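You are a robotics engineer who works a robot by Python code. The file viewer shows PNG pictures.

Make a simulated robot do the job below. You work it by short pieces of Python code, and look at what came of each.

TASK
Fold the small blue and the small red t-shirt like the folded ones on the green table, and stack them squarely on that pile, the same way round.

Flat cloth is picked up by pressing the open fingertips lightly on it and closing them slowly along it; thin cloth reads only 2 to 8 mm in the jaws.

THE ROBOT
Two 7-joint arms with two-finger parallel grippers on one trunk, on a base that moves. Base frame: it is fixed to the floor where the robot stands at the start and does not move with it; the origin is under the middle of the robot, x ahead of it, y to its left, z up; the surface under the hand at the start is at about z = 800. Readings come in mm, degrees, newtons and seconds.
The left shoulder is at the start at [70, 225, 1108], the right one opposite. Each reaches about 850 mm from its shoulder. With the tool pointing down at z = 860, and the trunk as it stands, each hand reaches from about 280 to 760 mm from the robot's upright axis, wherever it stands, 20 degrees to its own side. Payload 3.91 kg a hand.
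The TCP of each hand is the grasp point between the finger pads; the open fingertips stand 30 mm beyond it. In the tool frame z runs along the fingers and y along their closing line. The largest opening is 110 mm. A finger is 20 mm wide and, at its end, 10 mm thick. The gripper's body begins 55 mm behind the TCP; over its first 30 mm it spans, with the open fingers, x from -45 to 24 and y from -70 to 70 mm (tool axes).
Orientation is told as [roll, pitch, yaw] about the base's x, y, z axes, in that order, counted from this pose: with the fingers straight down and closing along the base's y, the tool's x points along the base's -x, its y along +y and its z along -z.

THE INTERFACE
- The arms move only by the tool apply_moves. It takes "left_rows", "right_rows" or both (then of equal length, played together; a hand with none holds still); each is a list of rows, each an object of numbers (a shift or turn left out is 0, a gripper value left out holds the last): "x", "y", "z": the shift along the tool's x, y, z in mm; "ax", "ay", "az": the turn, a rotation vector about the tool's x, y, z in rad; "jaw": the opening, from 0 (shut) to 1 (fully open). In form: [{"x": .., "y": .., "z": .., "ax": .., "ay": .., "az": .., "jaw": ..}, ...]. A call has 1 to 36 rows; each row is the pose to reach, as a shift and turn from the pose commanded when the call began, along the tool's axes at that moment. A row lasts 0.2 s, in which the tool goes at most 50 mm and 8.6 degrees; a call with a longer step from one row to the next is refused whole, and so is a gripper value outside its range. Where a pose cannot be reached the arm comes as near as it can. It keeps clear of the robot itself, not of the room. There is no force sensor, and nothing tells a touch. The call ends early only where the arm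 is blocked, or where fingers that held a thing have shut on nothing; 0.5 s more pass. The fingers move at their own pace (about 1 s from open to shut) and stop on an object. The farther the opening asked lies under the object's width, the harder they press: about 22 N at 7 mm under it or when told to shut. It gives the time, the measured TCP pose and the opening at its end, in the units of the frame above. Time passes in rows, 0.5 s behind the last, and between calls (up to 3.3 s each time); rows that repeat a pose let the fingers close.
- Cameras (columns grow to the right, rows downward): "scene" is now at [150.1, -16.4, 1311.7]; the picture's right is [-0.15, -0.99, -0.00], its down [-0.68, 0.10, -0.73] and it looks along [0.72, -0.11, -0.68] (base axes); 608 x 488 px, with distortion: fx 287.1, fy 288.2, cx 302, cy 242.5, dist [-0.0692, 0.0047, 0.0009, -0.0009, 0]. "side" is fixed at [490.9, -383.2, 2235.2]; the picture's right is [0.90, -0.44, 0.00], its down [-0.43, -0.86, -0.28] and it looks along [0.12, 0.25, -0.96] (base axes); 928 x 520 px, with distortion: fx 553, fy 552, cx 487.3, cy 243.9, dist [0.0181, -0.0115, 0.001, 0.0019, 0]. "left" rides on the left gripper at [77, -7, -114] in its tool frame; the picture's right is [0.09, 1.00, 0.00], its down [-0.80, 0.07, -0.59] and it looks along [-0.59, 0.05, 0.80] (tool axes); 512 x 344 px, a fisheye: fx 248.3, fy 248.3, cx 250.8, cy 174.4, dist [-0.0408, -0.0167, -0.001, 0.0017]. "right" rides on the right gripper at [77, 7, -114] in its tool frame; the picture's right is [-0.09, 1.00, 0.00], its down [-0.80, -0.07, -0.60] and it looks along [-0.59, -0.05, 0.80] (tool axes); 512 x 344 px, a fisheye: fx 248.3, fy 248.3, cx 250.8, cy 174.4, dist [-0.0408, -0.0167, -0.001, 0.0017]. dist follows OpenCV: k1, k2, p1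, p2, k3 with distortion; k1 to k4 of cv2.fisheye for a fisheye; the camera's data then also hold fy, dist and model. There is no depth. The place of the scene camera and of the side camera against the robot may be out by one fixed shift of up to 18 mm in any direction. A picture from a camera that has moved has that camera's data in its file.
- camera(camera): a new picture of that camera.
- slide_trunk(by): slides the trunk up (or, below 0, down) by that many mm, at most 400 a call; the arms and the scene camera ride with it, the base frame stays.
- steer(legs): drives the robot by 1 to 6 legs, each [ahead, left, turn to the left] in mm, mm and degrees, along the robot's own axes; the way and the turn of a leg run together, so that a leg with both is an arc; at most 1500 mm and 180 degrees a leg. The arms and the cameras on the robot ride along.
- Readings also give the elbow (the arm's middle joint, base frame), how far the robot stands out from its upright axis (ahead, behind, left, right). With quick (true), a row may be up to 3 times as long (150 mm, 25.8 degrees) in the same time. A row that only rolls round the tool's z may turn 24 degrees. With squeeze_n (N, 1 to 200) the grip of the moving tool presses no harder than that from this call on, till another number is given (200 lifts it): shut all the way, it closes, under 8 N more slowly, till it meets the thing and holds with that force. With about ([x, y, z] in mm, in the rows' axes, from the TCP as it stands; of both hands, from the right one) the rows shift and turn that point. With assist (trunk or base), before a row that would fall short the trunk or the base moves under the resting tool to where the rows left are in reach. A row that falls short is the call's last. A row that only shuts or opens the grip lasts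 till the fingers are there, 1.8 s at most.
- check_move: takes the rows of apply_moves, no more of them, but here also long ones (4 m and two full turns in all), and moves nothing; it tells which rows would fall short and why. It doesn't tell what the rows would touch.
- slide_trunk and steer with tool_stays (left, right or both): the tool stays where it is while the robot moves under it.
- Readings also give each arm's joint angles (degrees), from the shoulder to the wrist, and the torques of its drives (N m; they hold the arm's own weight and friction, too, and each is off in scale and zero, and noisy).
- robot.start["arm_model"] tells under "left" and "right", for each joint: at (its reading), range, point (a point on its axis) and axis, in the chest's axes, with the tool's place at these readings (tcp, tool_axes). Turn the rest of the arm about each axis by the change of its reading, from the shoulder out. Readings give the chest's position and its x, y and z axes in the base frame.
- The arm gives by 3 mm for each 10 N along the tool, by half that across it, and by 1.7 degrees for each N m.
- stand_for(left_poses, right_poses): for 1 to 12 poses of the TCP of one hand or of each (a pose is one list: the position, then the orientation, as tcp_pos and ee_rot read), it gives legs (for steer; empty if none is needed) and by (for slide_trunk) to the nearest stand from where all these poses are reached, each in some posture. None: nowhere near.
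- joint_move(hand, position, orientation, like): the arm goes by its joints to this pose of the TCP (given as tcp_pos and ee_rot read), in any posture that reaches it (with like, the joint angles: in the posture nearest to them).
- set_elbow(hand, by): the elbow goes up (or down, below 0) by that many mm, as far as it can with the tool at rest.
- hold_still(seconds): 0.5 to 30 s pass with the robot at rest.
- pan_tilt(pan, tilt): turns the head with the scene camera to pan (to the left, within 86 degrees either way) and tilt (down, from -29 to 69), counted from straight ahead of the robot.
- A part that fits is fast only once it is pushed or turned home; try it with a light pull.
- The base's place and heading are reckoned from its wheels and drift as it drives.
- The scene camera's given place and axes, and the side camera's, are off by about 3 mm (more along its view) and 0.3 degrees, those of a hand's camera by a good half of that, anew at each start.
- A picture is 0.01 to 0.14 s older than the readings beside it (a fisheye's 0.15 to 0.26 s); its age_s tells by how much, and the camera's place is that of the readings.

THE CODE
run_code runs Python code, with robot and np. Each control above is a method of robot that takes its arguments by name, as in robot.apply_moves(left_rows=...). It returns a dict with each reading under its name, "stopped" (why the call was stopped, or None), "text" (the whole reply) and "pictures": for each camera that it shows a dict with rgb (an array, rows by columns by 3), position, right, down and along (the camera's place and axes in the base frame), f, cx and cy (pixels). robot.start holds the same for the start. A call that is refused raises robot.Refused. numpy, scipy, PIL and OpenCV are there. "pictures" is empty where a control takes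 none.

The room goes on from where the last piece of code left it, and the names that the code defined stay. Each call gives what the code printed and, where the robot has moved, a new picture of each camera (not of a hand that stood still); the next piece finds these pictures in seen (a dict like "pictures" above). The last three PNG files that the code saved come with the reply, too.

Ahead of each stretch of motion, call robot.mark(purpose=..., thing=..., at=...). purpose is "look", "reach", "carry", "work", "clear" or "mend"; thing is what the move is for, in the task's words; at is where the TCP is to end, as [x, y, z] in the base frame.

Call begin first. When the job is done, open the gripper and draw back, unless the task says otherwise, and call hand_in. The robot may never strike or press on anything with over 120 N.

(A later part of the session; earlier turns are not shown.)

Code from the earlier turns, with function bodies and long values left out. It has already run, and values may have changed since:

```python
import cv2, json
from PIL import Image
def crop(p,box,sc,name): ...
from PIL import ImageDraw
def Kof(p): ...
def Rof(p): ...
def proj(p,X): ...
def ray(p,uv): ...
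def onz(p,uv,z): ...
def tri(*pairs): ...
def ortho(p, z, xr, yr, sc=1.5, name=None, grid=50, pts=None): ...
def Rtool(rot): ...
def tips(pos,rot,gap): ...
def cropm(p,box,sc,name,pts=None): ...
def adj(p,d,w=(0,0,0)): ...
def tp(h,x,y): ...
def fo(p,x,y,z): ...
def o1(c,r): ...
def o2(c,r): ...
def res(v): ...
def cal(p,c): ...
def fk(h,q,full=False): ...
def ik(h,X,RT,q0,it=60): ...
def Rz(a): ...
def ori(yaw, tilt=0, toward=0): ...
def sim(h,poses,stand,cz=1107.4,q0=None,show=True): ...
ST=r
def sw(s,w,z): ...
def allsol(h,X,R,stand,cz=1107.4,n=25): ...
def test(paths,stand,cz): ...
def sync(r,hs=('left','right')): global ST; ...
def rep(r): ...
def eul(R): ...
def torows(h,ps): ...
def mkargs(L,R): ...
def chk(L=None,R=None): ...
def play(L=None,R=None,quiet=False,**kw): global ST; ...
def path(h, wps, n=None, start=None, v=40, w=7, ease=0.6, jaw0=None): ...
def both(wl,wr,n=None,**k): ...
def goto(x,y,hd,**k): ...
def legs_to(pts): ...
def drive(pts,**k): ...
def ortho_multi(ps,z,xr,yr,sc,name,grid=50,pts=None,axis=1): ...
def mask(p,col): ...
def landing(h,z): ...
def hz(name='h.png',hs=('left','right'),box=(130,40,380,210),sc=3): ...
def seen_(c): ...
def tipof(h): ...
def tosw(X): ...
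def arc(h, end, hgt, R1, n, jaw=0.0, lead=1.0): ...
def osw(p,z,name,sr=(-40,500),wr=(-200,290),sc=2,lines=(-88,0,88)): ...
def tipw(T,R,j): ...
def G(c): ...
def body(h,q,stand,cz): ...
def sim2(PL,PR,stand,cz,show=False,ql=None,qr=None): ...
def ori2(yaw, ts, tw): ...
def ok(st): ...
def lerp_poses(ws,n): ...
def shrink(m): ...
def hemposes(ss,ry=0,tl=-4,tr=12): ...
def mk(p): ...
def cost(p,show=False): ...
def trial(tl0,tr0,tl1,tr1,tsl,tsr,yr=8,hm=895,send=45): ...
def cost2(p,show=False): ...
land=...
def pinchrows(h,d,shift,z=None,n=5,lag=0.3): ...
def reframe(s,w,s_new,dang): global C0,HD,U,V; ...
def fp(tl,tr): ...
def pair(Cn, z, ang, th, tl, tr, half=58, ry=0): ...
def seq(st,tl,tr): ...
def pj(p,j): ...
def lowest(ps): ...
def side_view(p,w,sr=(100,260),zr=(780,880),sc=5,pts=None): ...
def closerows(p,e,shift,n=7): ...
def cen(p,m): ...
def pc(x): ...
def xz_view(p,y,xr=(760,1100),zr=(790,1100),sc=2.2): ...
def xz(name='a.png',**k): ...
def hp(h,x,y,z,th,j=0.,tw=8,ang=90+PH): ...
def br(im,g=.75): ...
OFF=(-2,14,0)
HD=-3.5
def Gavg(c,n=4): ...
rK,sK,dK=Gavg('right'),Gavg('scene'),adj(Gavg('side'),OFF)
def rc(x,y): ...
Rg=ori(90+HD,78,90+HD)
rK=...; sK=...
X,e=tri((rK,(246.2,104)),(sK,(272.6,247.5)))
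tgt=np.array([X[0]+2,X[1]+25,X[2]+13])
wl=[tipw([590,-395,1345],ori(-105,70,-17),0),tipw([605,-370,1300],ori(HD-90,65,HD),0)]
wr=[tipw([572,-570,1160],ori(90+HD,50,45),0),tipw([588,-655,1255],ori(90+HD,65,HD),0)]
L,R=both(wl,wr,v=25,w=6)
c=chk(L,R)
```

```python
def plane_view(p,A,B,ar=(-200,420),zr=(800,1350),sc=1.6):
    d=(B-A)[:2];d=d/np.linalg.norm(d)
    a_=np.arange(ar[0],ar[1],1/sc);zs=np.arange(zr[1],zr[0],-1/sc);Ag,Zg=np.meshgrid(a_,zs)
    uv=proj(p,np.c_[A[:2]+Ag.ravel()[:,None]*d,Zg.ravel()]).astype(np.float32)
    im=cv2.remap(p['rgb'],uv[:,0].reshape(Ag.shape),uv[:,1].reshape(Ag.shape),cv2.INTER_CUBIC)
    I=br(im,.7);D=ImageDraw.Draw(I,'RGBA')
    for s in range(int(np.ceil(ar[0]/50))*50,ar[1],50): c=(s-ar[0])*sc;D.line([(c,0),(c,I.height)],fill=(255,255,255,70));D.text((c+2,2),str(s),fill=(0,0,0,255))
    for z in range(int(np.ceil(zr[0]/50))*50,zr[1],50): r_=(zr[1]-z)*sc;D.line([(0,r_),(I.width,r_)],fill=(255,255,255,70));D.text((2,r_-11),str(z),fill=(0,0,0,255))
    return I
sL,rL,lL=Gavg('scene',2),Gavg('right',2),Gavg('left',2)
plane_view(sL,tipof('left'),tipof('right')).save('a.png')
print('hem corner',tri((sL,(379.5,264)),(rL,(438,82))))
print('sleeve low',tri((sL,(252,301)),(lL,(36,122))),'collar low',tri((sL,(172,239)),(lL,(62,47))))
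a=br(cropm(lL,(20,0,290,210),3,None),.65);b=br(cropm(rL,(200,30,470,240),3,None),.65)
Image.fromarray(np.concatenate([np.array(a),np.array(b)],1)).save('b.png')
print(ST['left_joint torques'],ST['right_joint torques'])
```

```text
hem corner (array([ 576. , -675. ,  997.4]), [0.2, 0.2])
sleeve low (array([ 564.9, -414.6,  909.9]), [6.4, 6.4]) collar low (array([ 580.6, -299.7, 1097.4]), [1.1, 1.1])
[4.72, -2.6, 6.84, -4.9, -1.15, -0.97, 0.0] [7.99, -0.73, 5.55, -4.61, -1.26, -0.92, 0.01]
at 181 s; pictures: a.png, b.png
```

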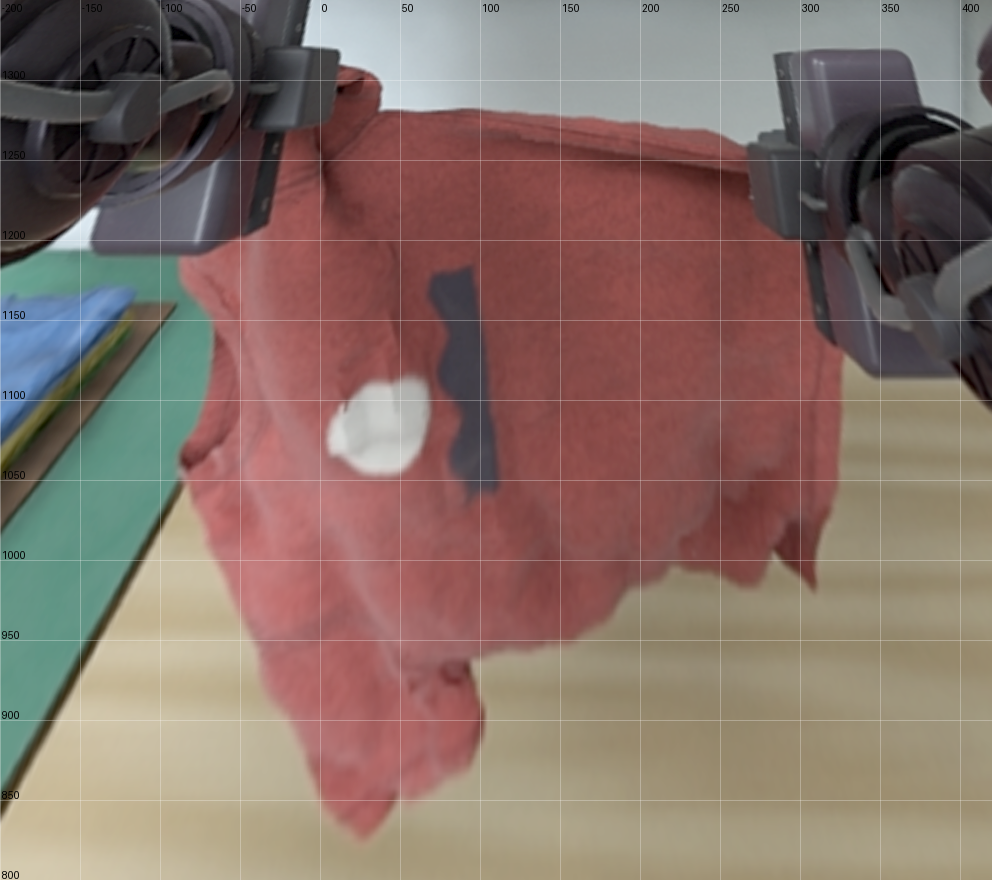

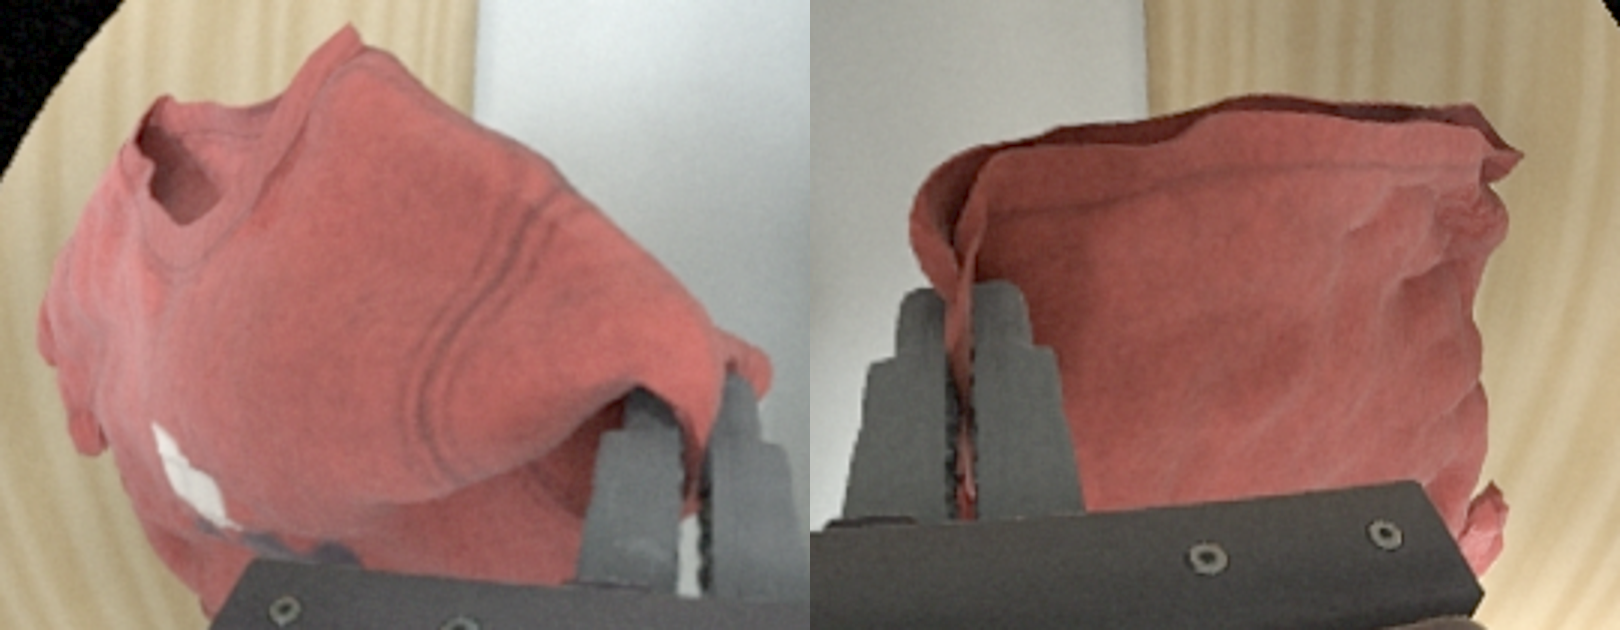

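```python
HD=-3.5;V=np.array([np.cos(np.radians(HD)),np.sin(np.radians(HD))]);U=np.array([V[1],-V[0]]);C0=np.array([600,-285.])
def hl_(s,w,z,t,j=0.): return tipw(sw(s,w,z),ori(HD-90,t,HD),j)
def hr_(s,w,z,t,j=0.): return tipw(sw(s,w,z),ori(HD+90,t,HD),j)
wl=[hl_(105,150,1275,72),hl_(110,300,1235,78)]
wr=[hr_(412,150,1230,72),hr_(428,300,1190,78)]
L,R=both(wl,wr,v=28)
def shelf_gap(Ls,Rs,cz,step=2):
    ql,qr=ST['left_joint angles'],ST['right_joint angles'];o=[]
    for a,b in list(zip(Ls,Rs))[::step]+[(Ls[-1],Rs[-1])]:
        ql,_=sim('left',[a[:2]],ST['robot x, y, heading'],cz,ql,False);qr,_=sim('right',[b[:2]],ST['robot x, y, heading'],cz,qr,False)
        B=np.r_[body('left',ql,ST['robot x, y, heading'],cz),body('right',qr,ST['robot x, y, heading'],cz)]
        xe=785+B[:,1]*0.055
        o.append(int((np.hypot(np.maximum(xe-B[:,0],0),np.maximum(1398-B[:,2],0))-B[:,3]).min()))
    return o
wl2=[hl_(110,280,1195,76),hl_(110,200,1130,68),hl_(110,50,1000,45),hl_(110,-100,895,10)]
wr2=[hr_(428,280,1150,76),hr_(428,200,1085,68),hr_(428,50,958,45),hr_(428,-90,862,10)]
n2=max(len(path('left',wl2,start=L[-1],v=30)),len(path('right',wr2,start=R[-1],v=30)))
L2=path('left',wl2,n2,start=L[-1],v=30);R2=path('right',wr2,n2,start=R[-1],v=30)
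print(len(L),n2,shelf_gap(L+L2,R+R2,1281))
c=chk(L+L2[::2],R+R2[::2])
if 'fall short' not in c['text'] and min(shelf_gap(L,R,1281))>35:
    robot.mark(purpose='work',thing='the small red t-shirt, spread it print down on the table',at=L2[-1][0].round().tolist())
    r=play(L,R)
    plane_view(G('scene'),tipof('left'),tipof('right'),zr=(750,1300)).save('a.png')
```

```text
14 20 [168, 144, 118, 82, 49, 44, 55, 69, 96, 123, 161, 206, 239, 265, 282, 285, 285, 286]
every row is in reach
t 183.8 stopped None base [116.3, -491.4, -3.5] chest [121.4, -492.9, 1281.3]
left [862.5, -414.5, 1241.2] [77.8, -0.1, -94.0] gap 4.0 d [-0.9 -3.2 -0. ] q [120, 29, -124, 91, -27, -41, 51] el [446.0, -156.0, 1408.0]
right [843.0, -725.2, 1197.0] [-78.2, 0.1, 86.7] gap 3.3 d [-1.   3.5  0.8] q [113, 40, -125, 93, -13, -42, 35] el [383.0, -916.0, 1366.0]
EXTRA ["left joints allow a turn about the tool's z of: [240.0, -280.0]", "right joints allow a turn about the tool's z of: [280.0, -230.0]"]
at 184 s; pictures: scene, right, left, side, a.png
```

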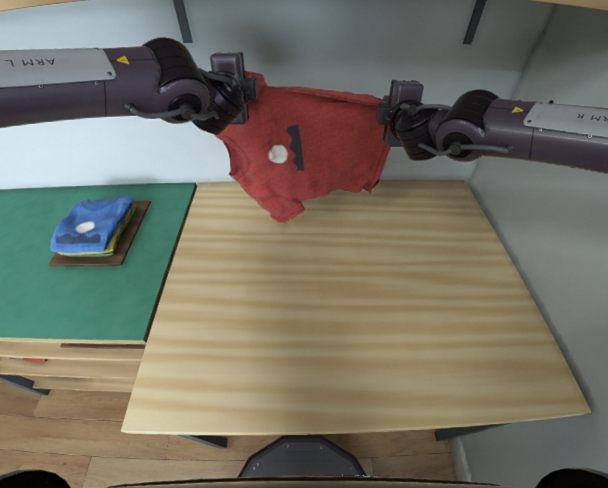

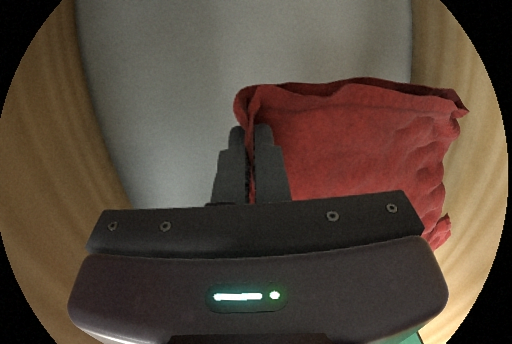

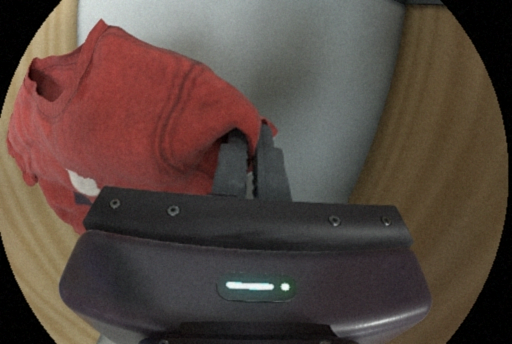

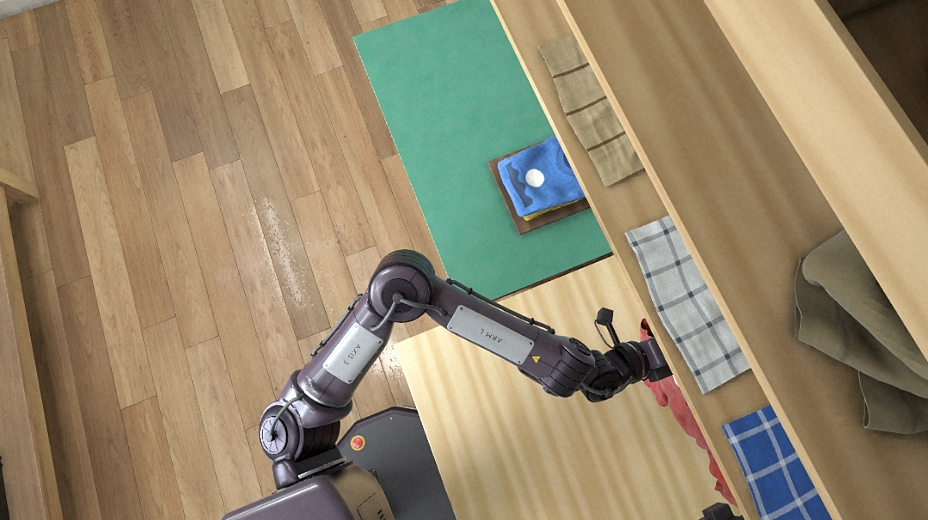

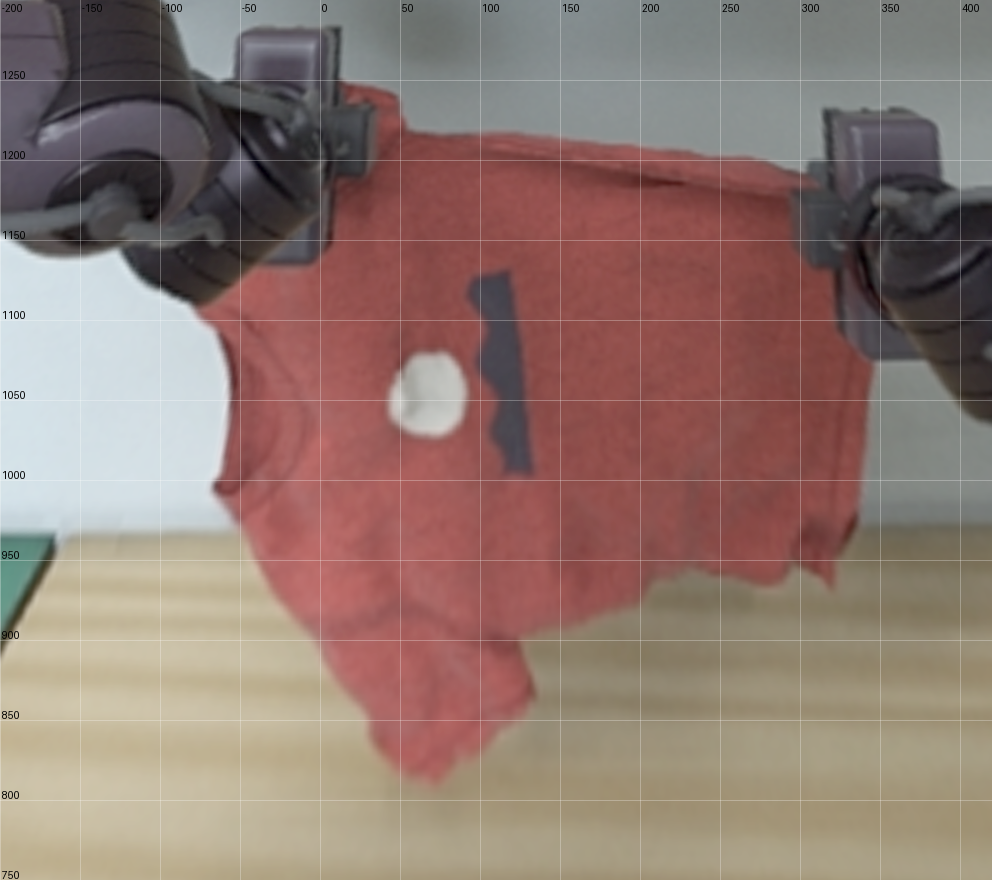

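```python
for tl_,tr_ in((12,25),(0,15)):
    wl2=[hl_(113,285,1205,77),hl_(114,200,1132,68),hl_(114,50,1003,45),hl_(114,-100,897,20),hl_(114,-150,852,tl_)]
    wr2=[hr_(423,285,1148,77),hr_(423,200,1070,68),hr_(423,50,941,50),hr_(423,-78,852,32),hr_(423,-110,826,tr_)]
    L2,R2=both(wl2,wr2,v=28,n=26)
    c=chk(L2,R2)
    if 'fall short' not in c['text']: break
print([int(np.linalg.norm((a[0]+30*a[1][:,2])-(b[0]+30*b[1][:,2]))) for a,b in zip(L2,R2)],lowest(R2)[-1])
# keep the two grips at a constant, just-taut distance
def keepdist(L,R,D):
    L_,R_=[],[]
    for a,b,d in zip(L,R,np.broadcast_to(D,len(L))):
        ta,tb=a[0]+30*a[1][:,2],b[0]+30*b[1][:,2];v_=tb-ta;u3=np.r_[U,0];al=v_@u3
        k=(np.sqrt(d**2-(v_@v_-al**2))-al)/2
        L_.append((a[0]-u3*k,a[1],a[2]));R_.append((b[0]+u3*k,b[1],b[2]))
    return L_,R_
print(np.linalg.norm(tipof('left')-tipof('right')))
L2,R2=keepdist(L2,R2,np.r_[318,315,np.full(24,313)])
c=chk(L2,R2)
if 'fall short' not in c['text']:
    r=play(L2,R2)
    osw(G('scene'),803,'a.png',wr=(-220,300))
```

```text
every row is in reach
[318, 316, 313, 312, 312, 312, 312, 312, 312, 312, 312, 312, 312, 312, 312, 313, 313, 313, 313, 313, 313, 313, 313, 312, 312, 312] 821.8
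321.1681802420656
every row is in reach
t 191.7 stopped None base [116.3, -491.4, -3.5] chest [118.8, -492.6, 1281.4]
left [437.3, -390.7, 881.7] [12.3, -0.5, -93.3] gap 3.6 d [ 0.2 -1.6  0.4] q [91, 32, -126, 129, -61, -33, 92] el [470.0, -143.0, 1276.0]
right [451.0, -698.3, 853.7] [-25.2, 0.0, 86.6] gap 3.3 d [-0.7  1.6  0.5] q [77, 56, -123, 128, -39, -53, 52] el [327.0, -972.0, 1229.0]
EXTRA ["left joints allow a turn about the tool's z of: [270.0, -80.0]", "right joints allow a turn about the tool's z of: [290.0, -240.0]"]
at 192 s; pictures: scene, right, left, side, a.png
```

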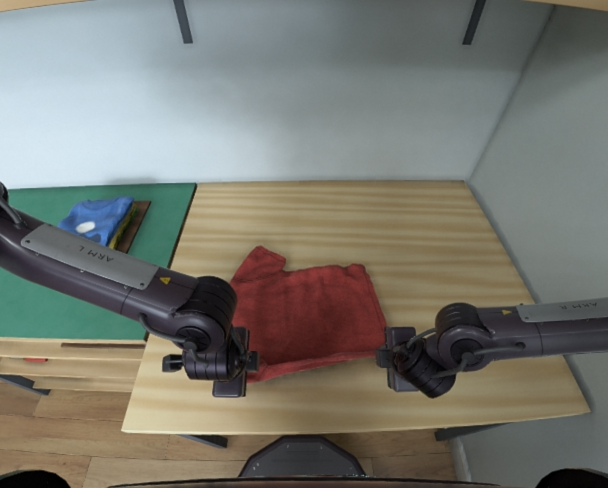

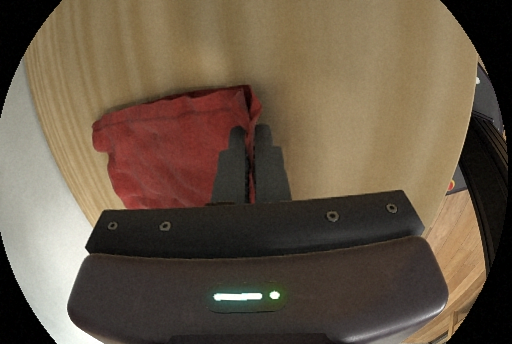

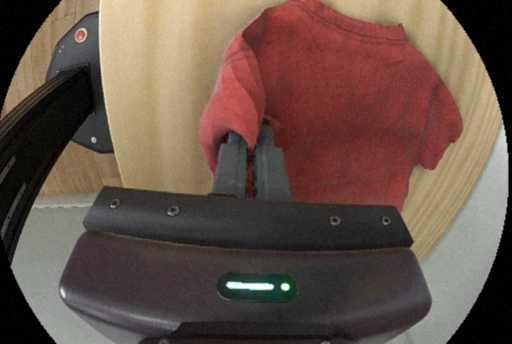

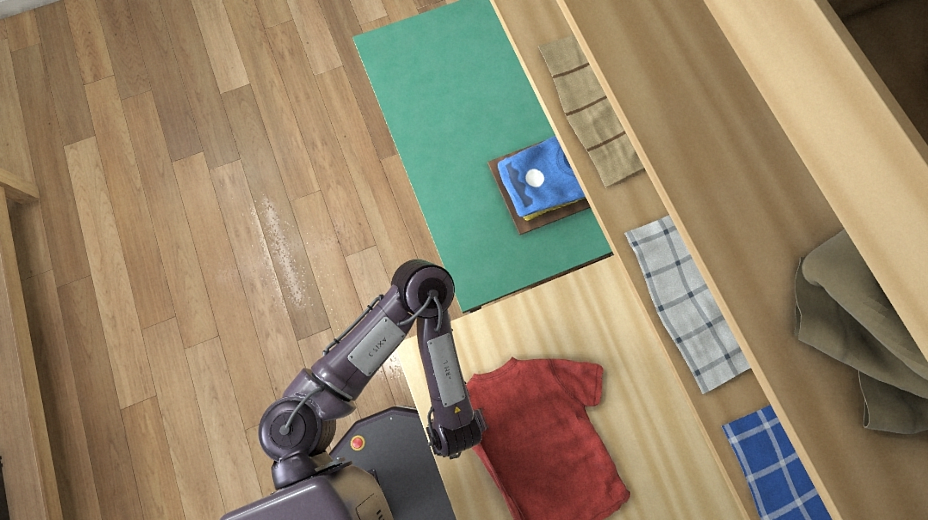

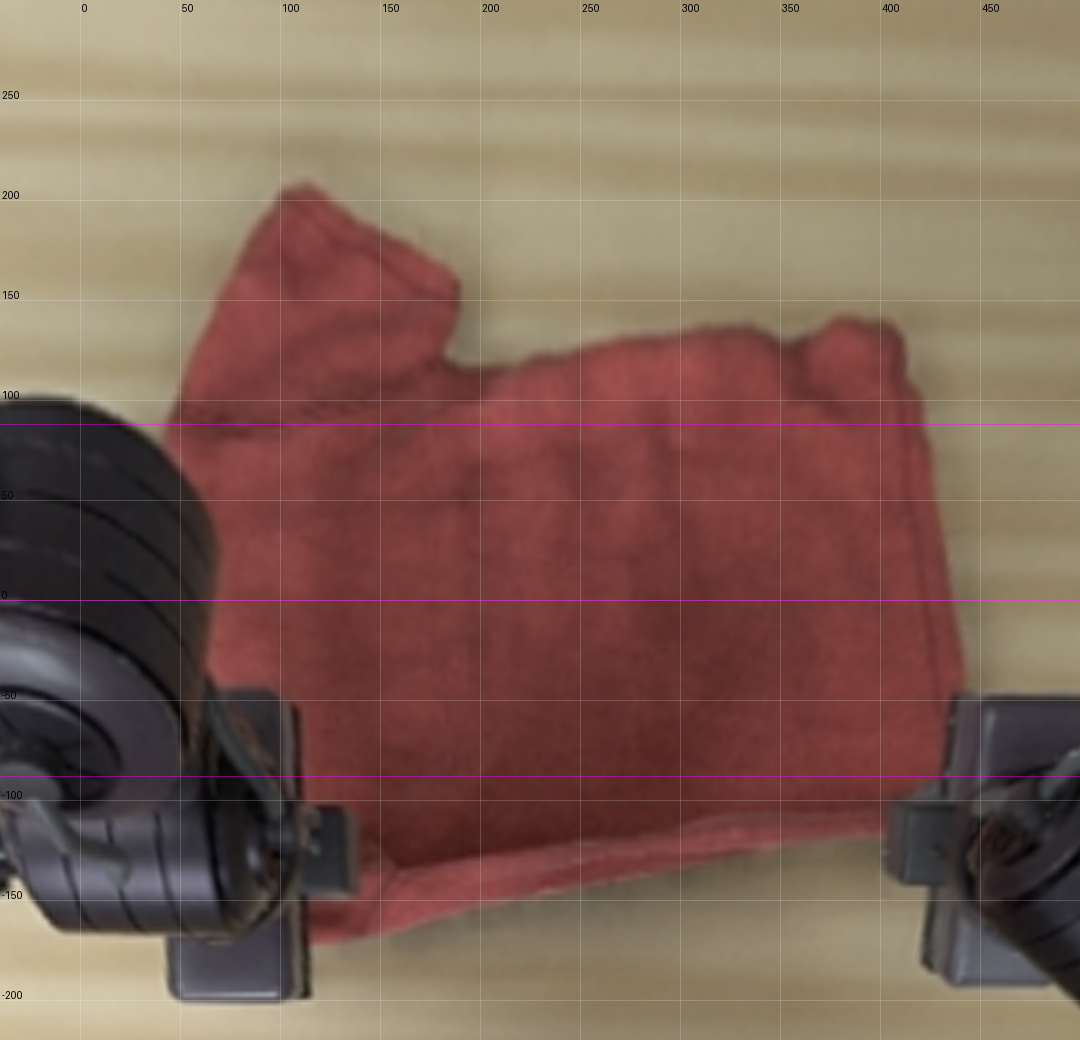

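```python
sM,dM,lM,rM=Gavg('scene',2),adj(Gavg('side',2),OFF),Gavg('left',2),Gavg('right',2)
osw(dM,804,'a.png',sr=(-40,480),wr=(-220,260),sc=2.2)
a=osw(lM,804,None,sr=(-40,260),wr=(-230,240),sc=2.2);b=osw(rM,804,None,sr=(250,480),wr=(-230,240),sc=2.2)
Image.fromarray(np.concatenate([np.array(a),np.array(b)],1)).save('b.png')
a=br(cropm(lM,(180,0,480,210),3,None),.7);b=br(cropm(rM,(70,30,310,240),3,None),.7)
Image.fromarray(np.concatenate([np.array(a),np.array(b)],1)).save('c.png')
```

```text
at 193 s; pictures: a.png, b.png, c.png
```

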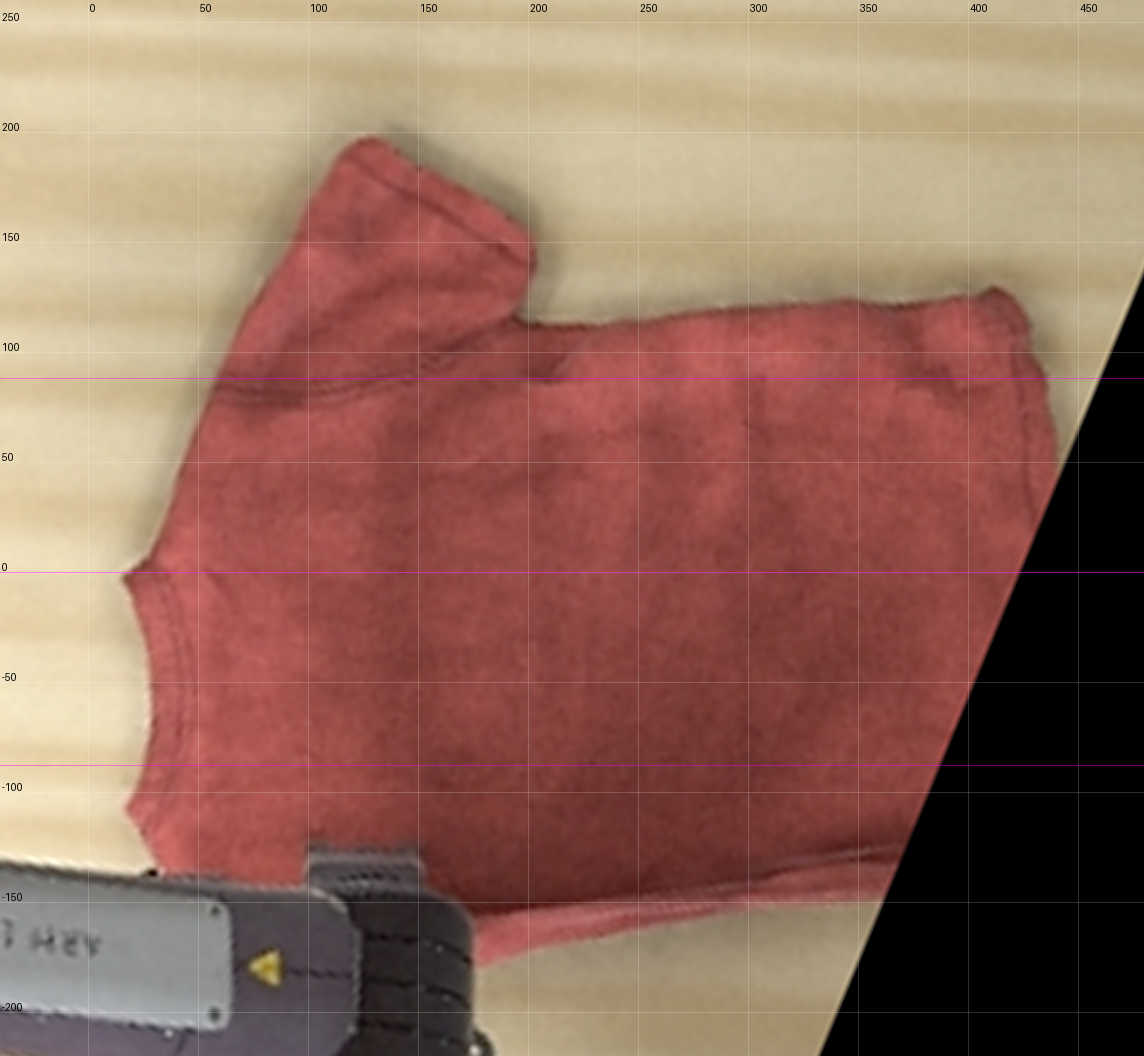

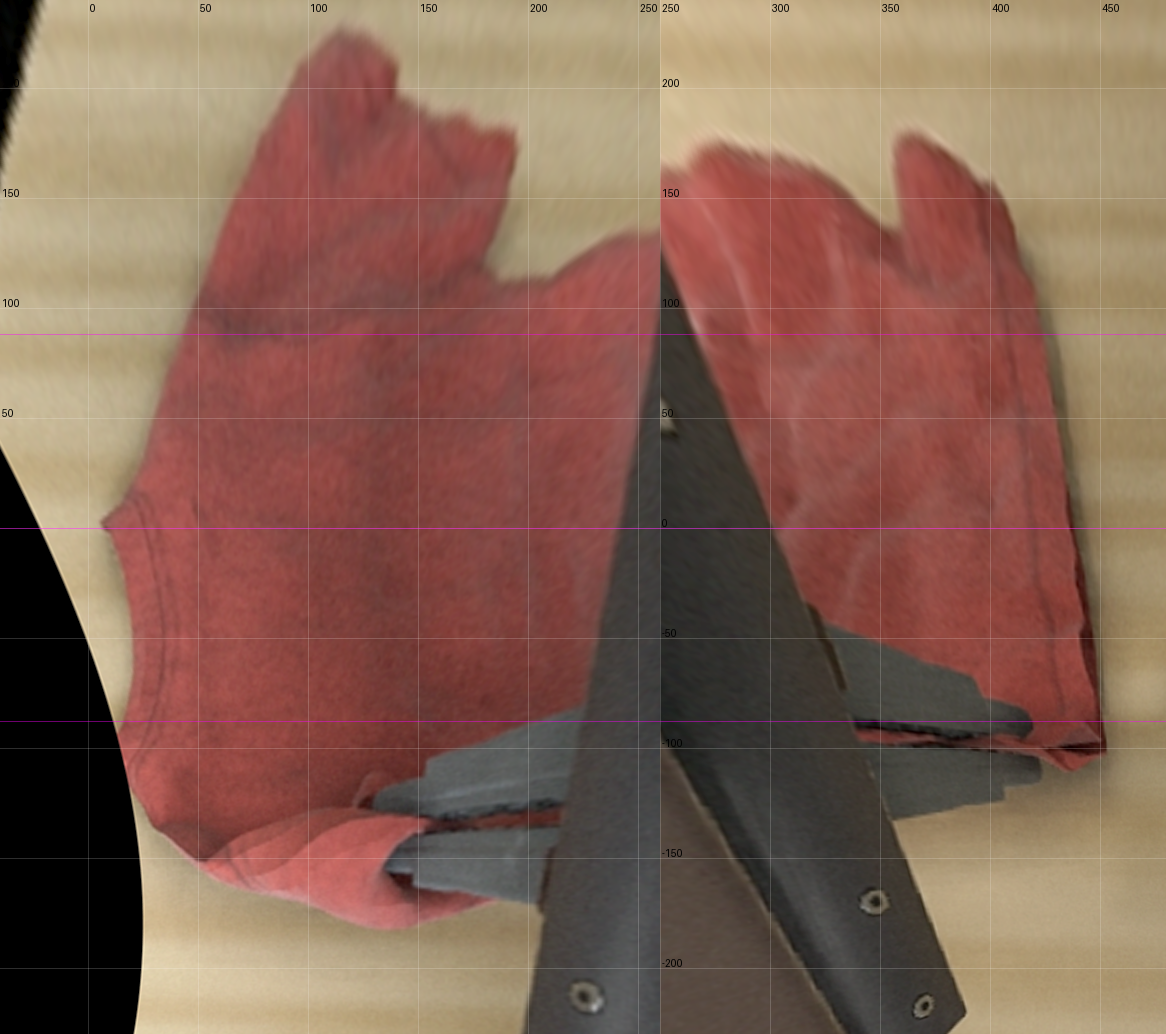

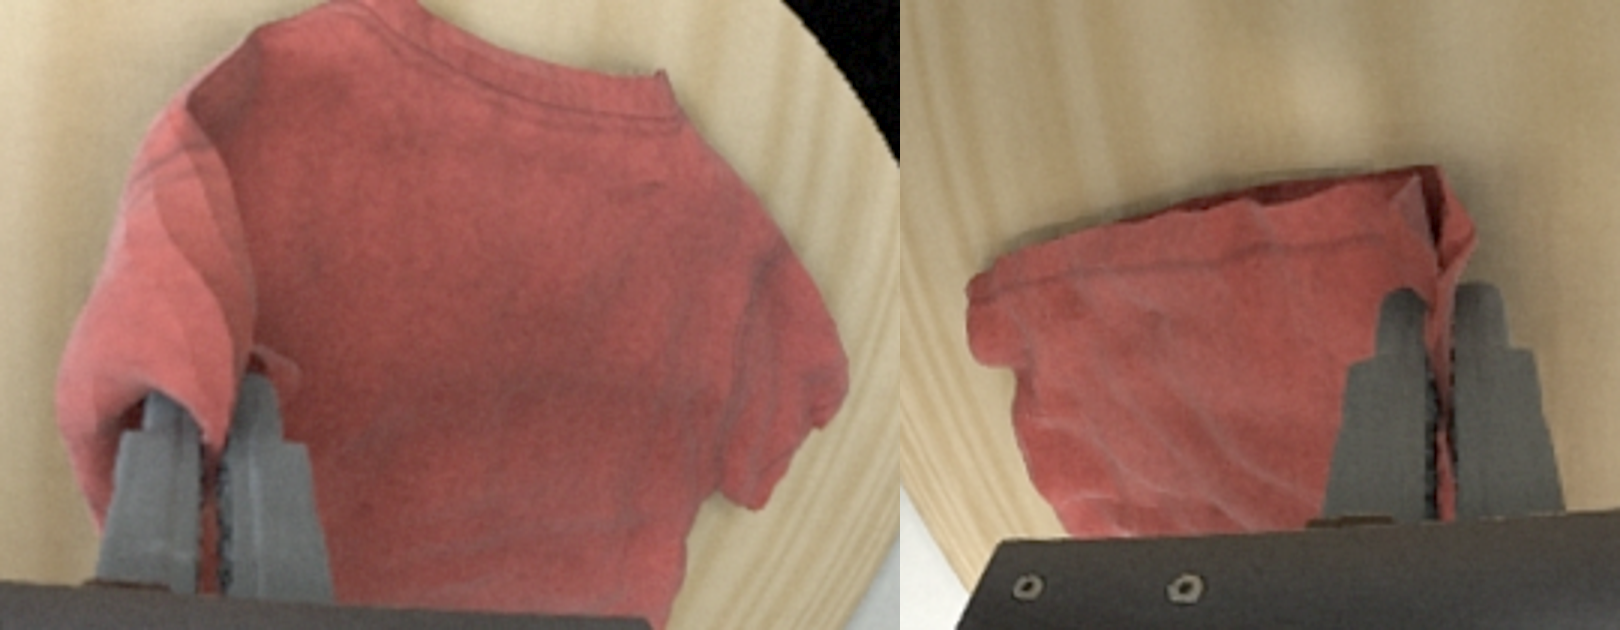

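```python
L=path('left',[hl_(119,-172,830,4)],n=4)
L+=[pj(L[-1],.15),pj(L[-1],.33),pj(L[-1],.33)]
L+=path('left',[hl_(117,-165,870,2,.33),hl_(112,-135,915,0,.33)],n=5,start=L[-1])
c=chk(L)
if 'fall short' not in c['text']:
    robot.mark(purpose='work',thing='the small red t-shirt, lay the near sleeve down',at=L[3][0].round().tolist())
    r=play(L)
    lM=Gavg('left',2);br(cropm(lM,(130,0,430,210),5,None),.7).save('a.png')
    a=osw(lM,812,None,sr=(-20,260),wr=(-230,30),sc=2.8);b=osw(G('scene'),812,None,sr=(-20,260),wr=(-230,30),sc=2.8)
    Image.fromarray(np.concatenate([np.array(a),np.array(b)],1)).save('b.png')
```

```text
every row is in reach
t 196.2 stopped None base [116.3, -491.4, -3.5] chest [119.0, -492.7, 1281.7]
left [458.1, -388.3, 945.7] [0.1, -0.2, -93.4] gap 36.6 d [-0.3  0.2  0.7] q [100, 37, -117, 128, -68, -6, 88] el [457.0, -122.0, 1318.0]
right [451.6, -699.8, 853.6] [-25.3, 0.2, 86.4] gap 3.3 d [-0.1  0.1  0.4] q [77, 56, -123, 128, -39, -54, 52] el [327.0, -972.0, 1230.0]
EXTRA ["left joints allow a turn about the tool's z of: [270.0, -80.0]"]
at 196 s; pictures: scene, left, side, a.png, b.png
```

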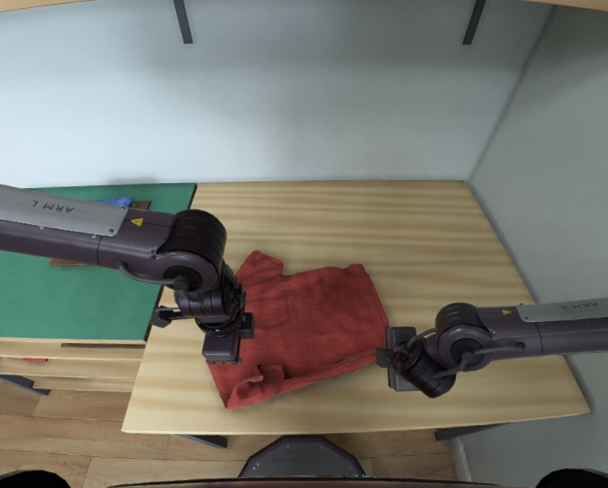

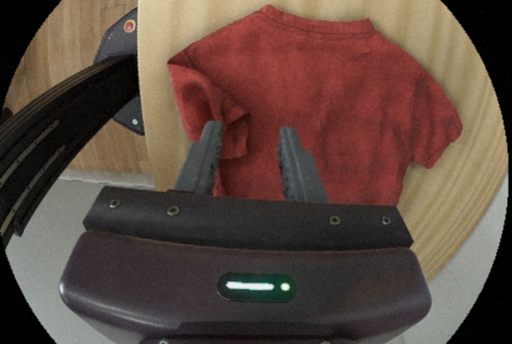

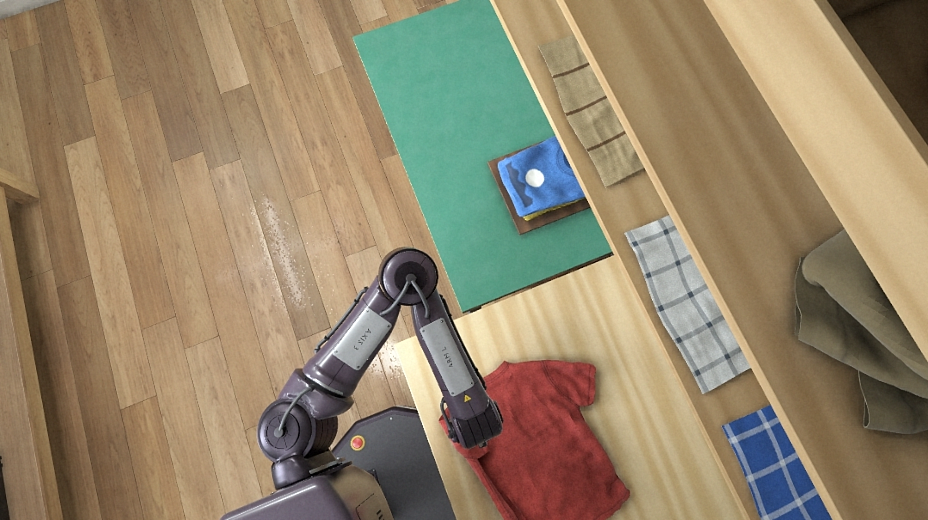

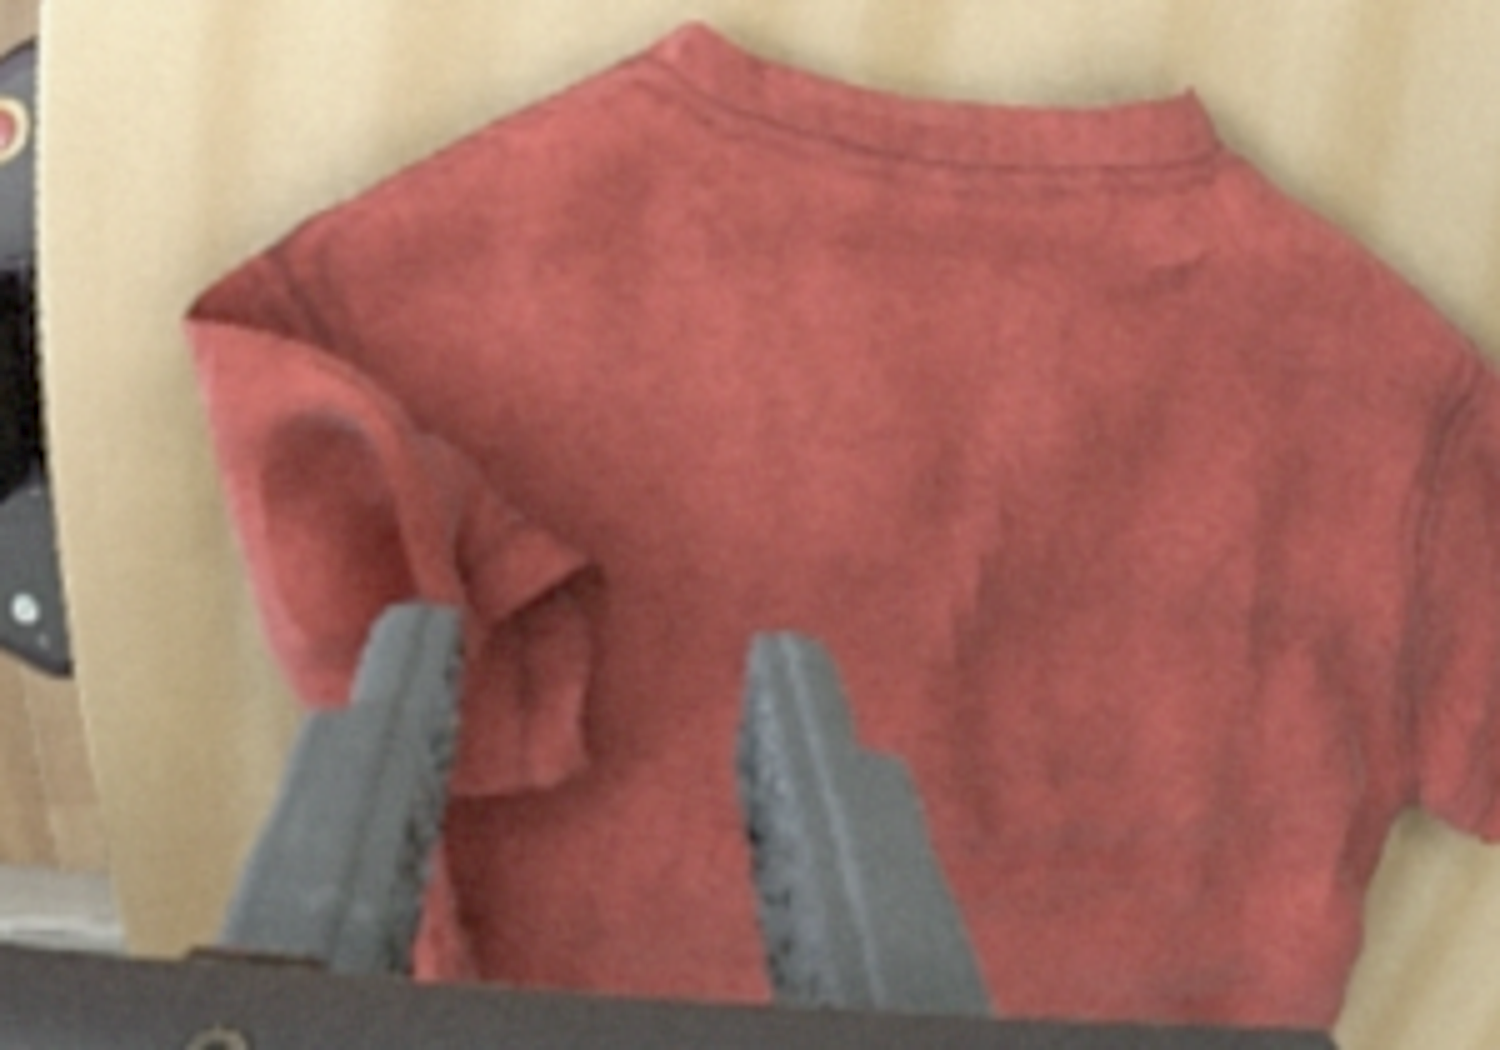

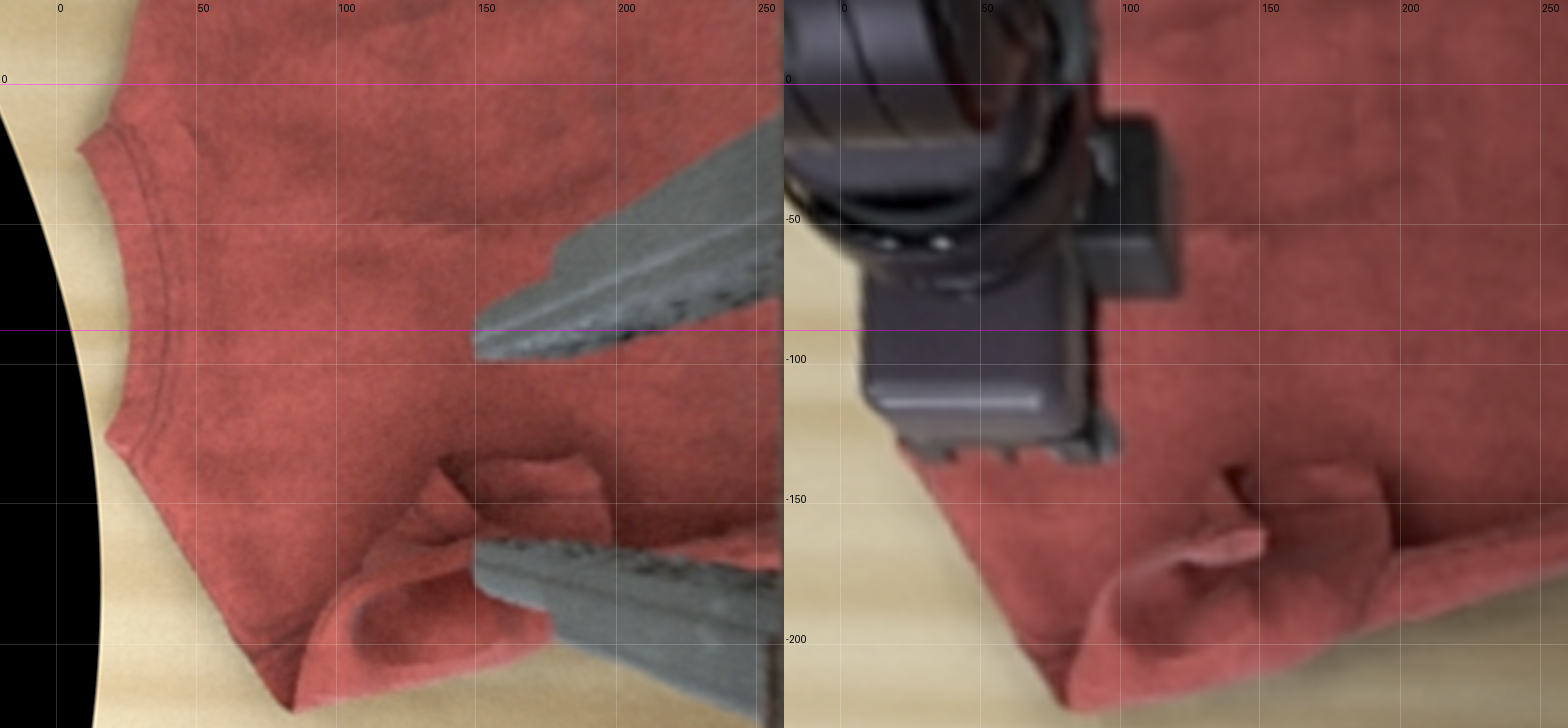

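```python
Rc=ori(HD-192)
L=path('left',[tipw(sw(139,-143,862),Rc,.38)],w=12)
print(len(L));L=path('left',[tipw(sw(139,-143,862),Rc,.38)],n=14)
c=chk(L)
if 'fall short' not in c['text']:
    robot.mark(purpose='reach',thing='the small red t-shirt, near cuff',at=sw(139,-145,837).round().tolist())
    r=play(L)
    lN=Gavg('left',3);br(cropm(lN,(150,30,350,200),7,None,land('left',807)),.7).save('a.png')
    osw(lN,812,'b.png',sr=(60,230),wr=(-230,-90),sc=5)
```

```text
11
every row is in reach
Traceback (most recent call last):
  File "code83", line 8, in <module>
    r=play(L)
  File "code10", line 28, in play
    r=robot.apply_moves(**mkargs(L,R),**kw);ST=r
Refused: row 5 steps farther than a row can; nothing moved
at 196 s; pictures: scene, side
```

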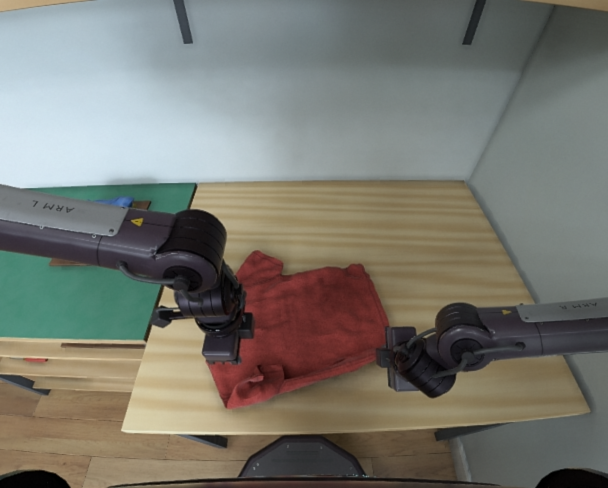

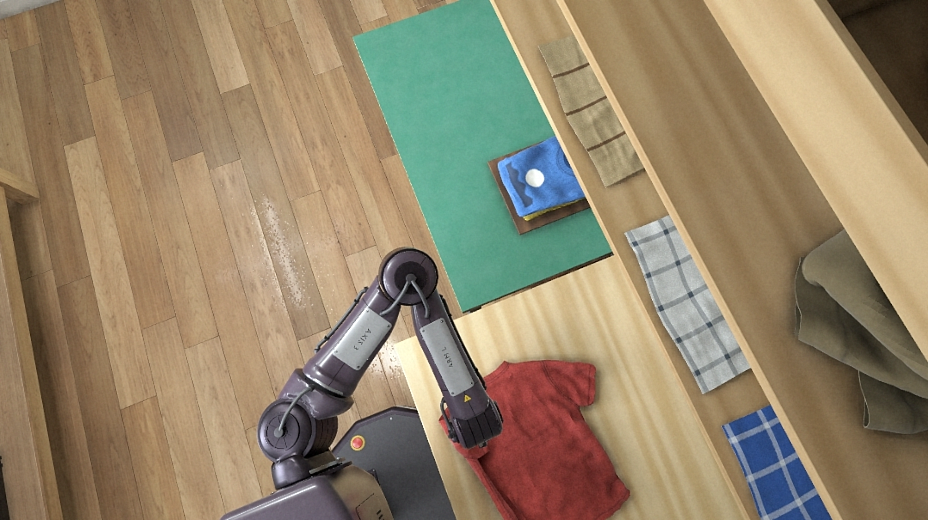

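```python
p=G('scene');Image.fromarray(p['rgb']).resize((1216,976),Image.LANCZOS).save('a.png')
osw(G('scene'),805,'b.png',sr=(-40,500),wr=(-280,240),sc=2,lines=(-75,))
hz('h.png',box=(0,0,512,344),sc=1.6) if False else None
Image.fromarray(np.concatenate([cv2.resize(br(G(c)['rgb']) if False else G(c)['rgb'],None,fx=1.6,fy=1.6,interpolation=cv2.INTER_CUBIC) for c in('left','right')],1)).save('h.png')
```

```text
at 196 s; pictures: a.png, b.png, h.png
```

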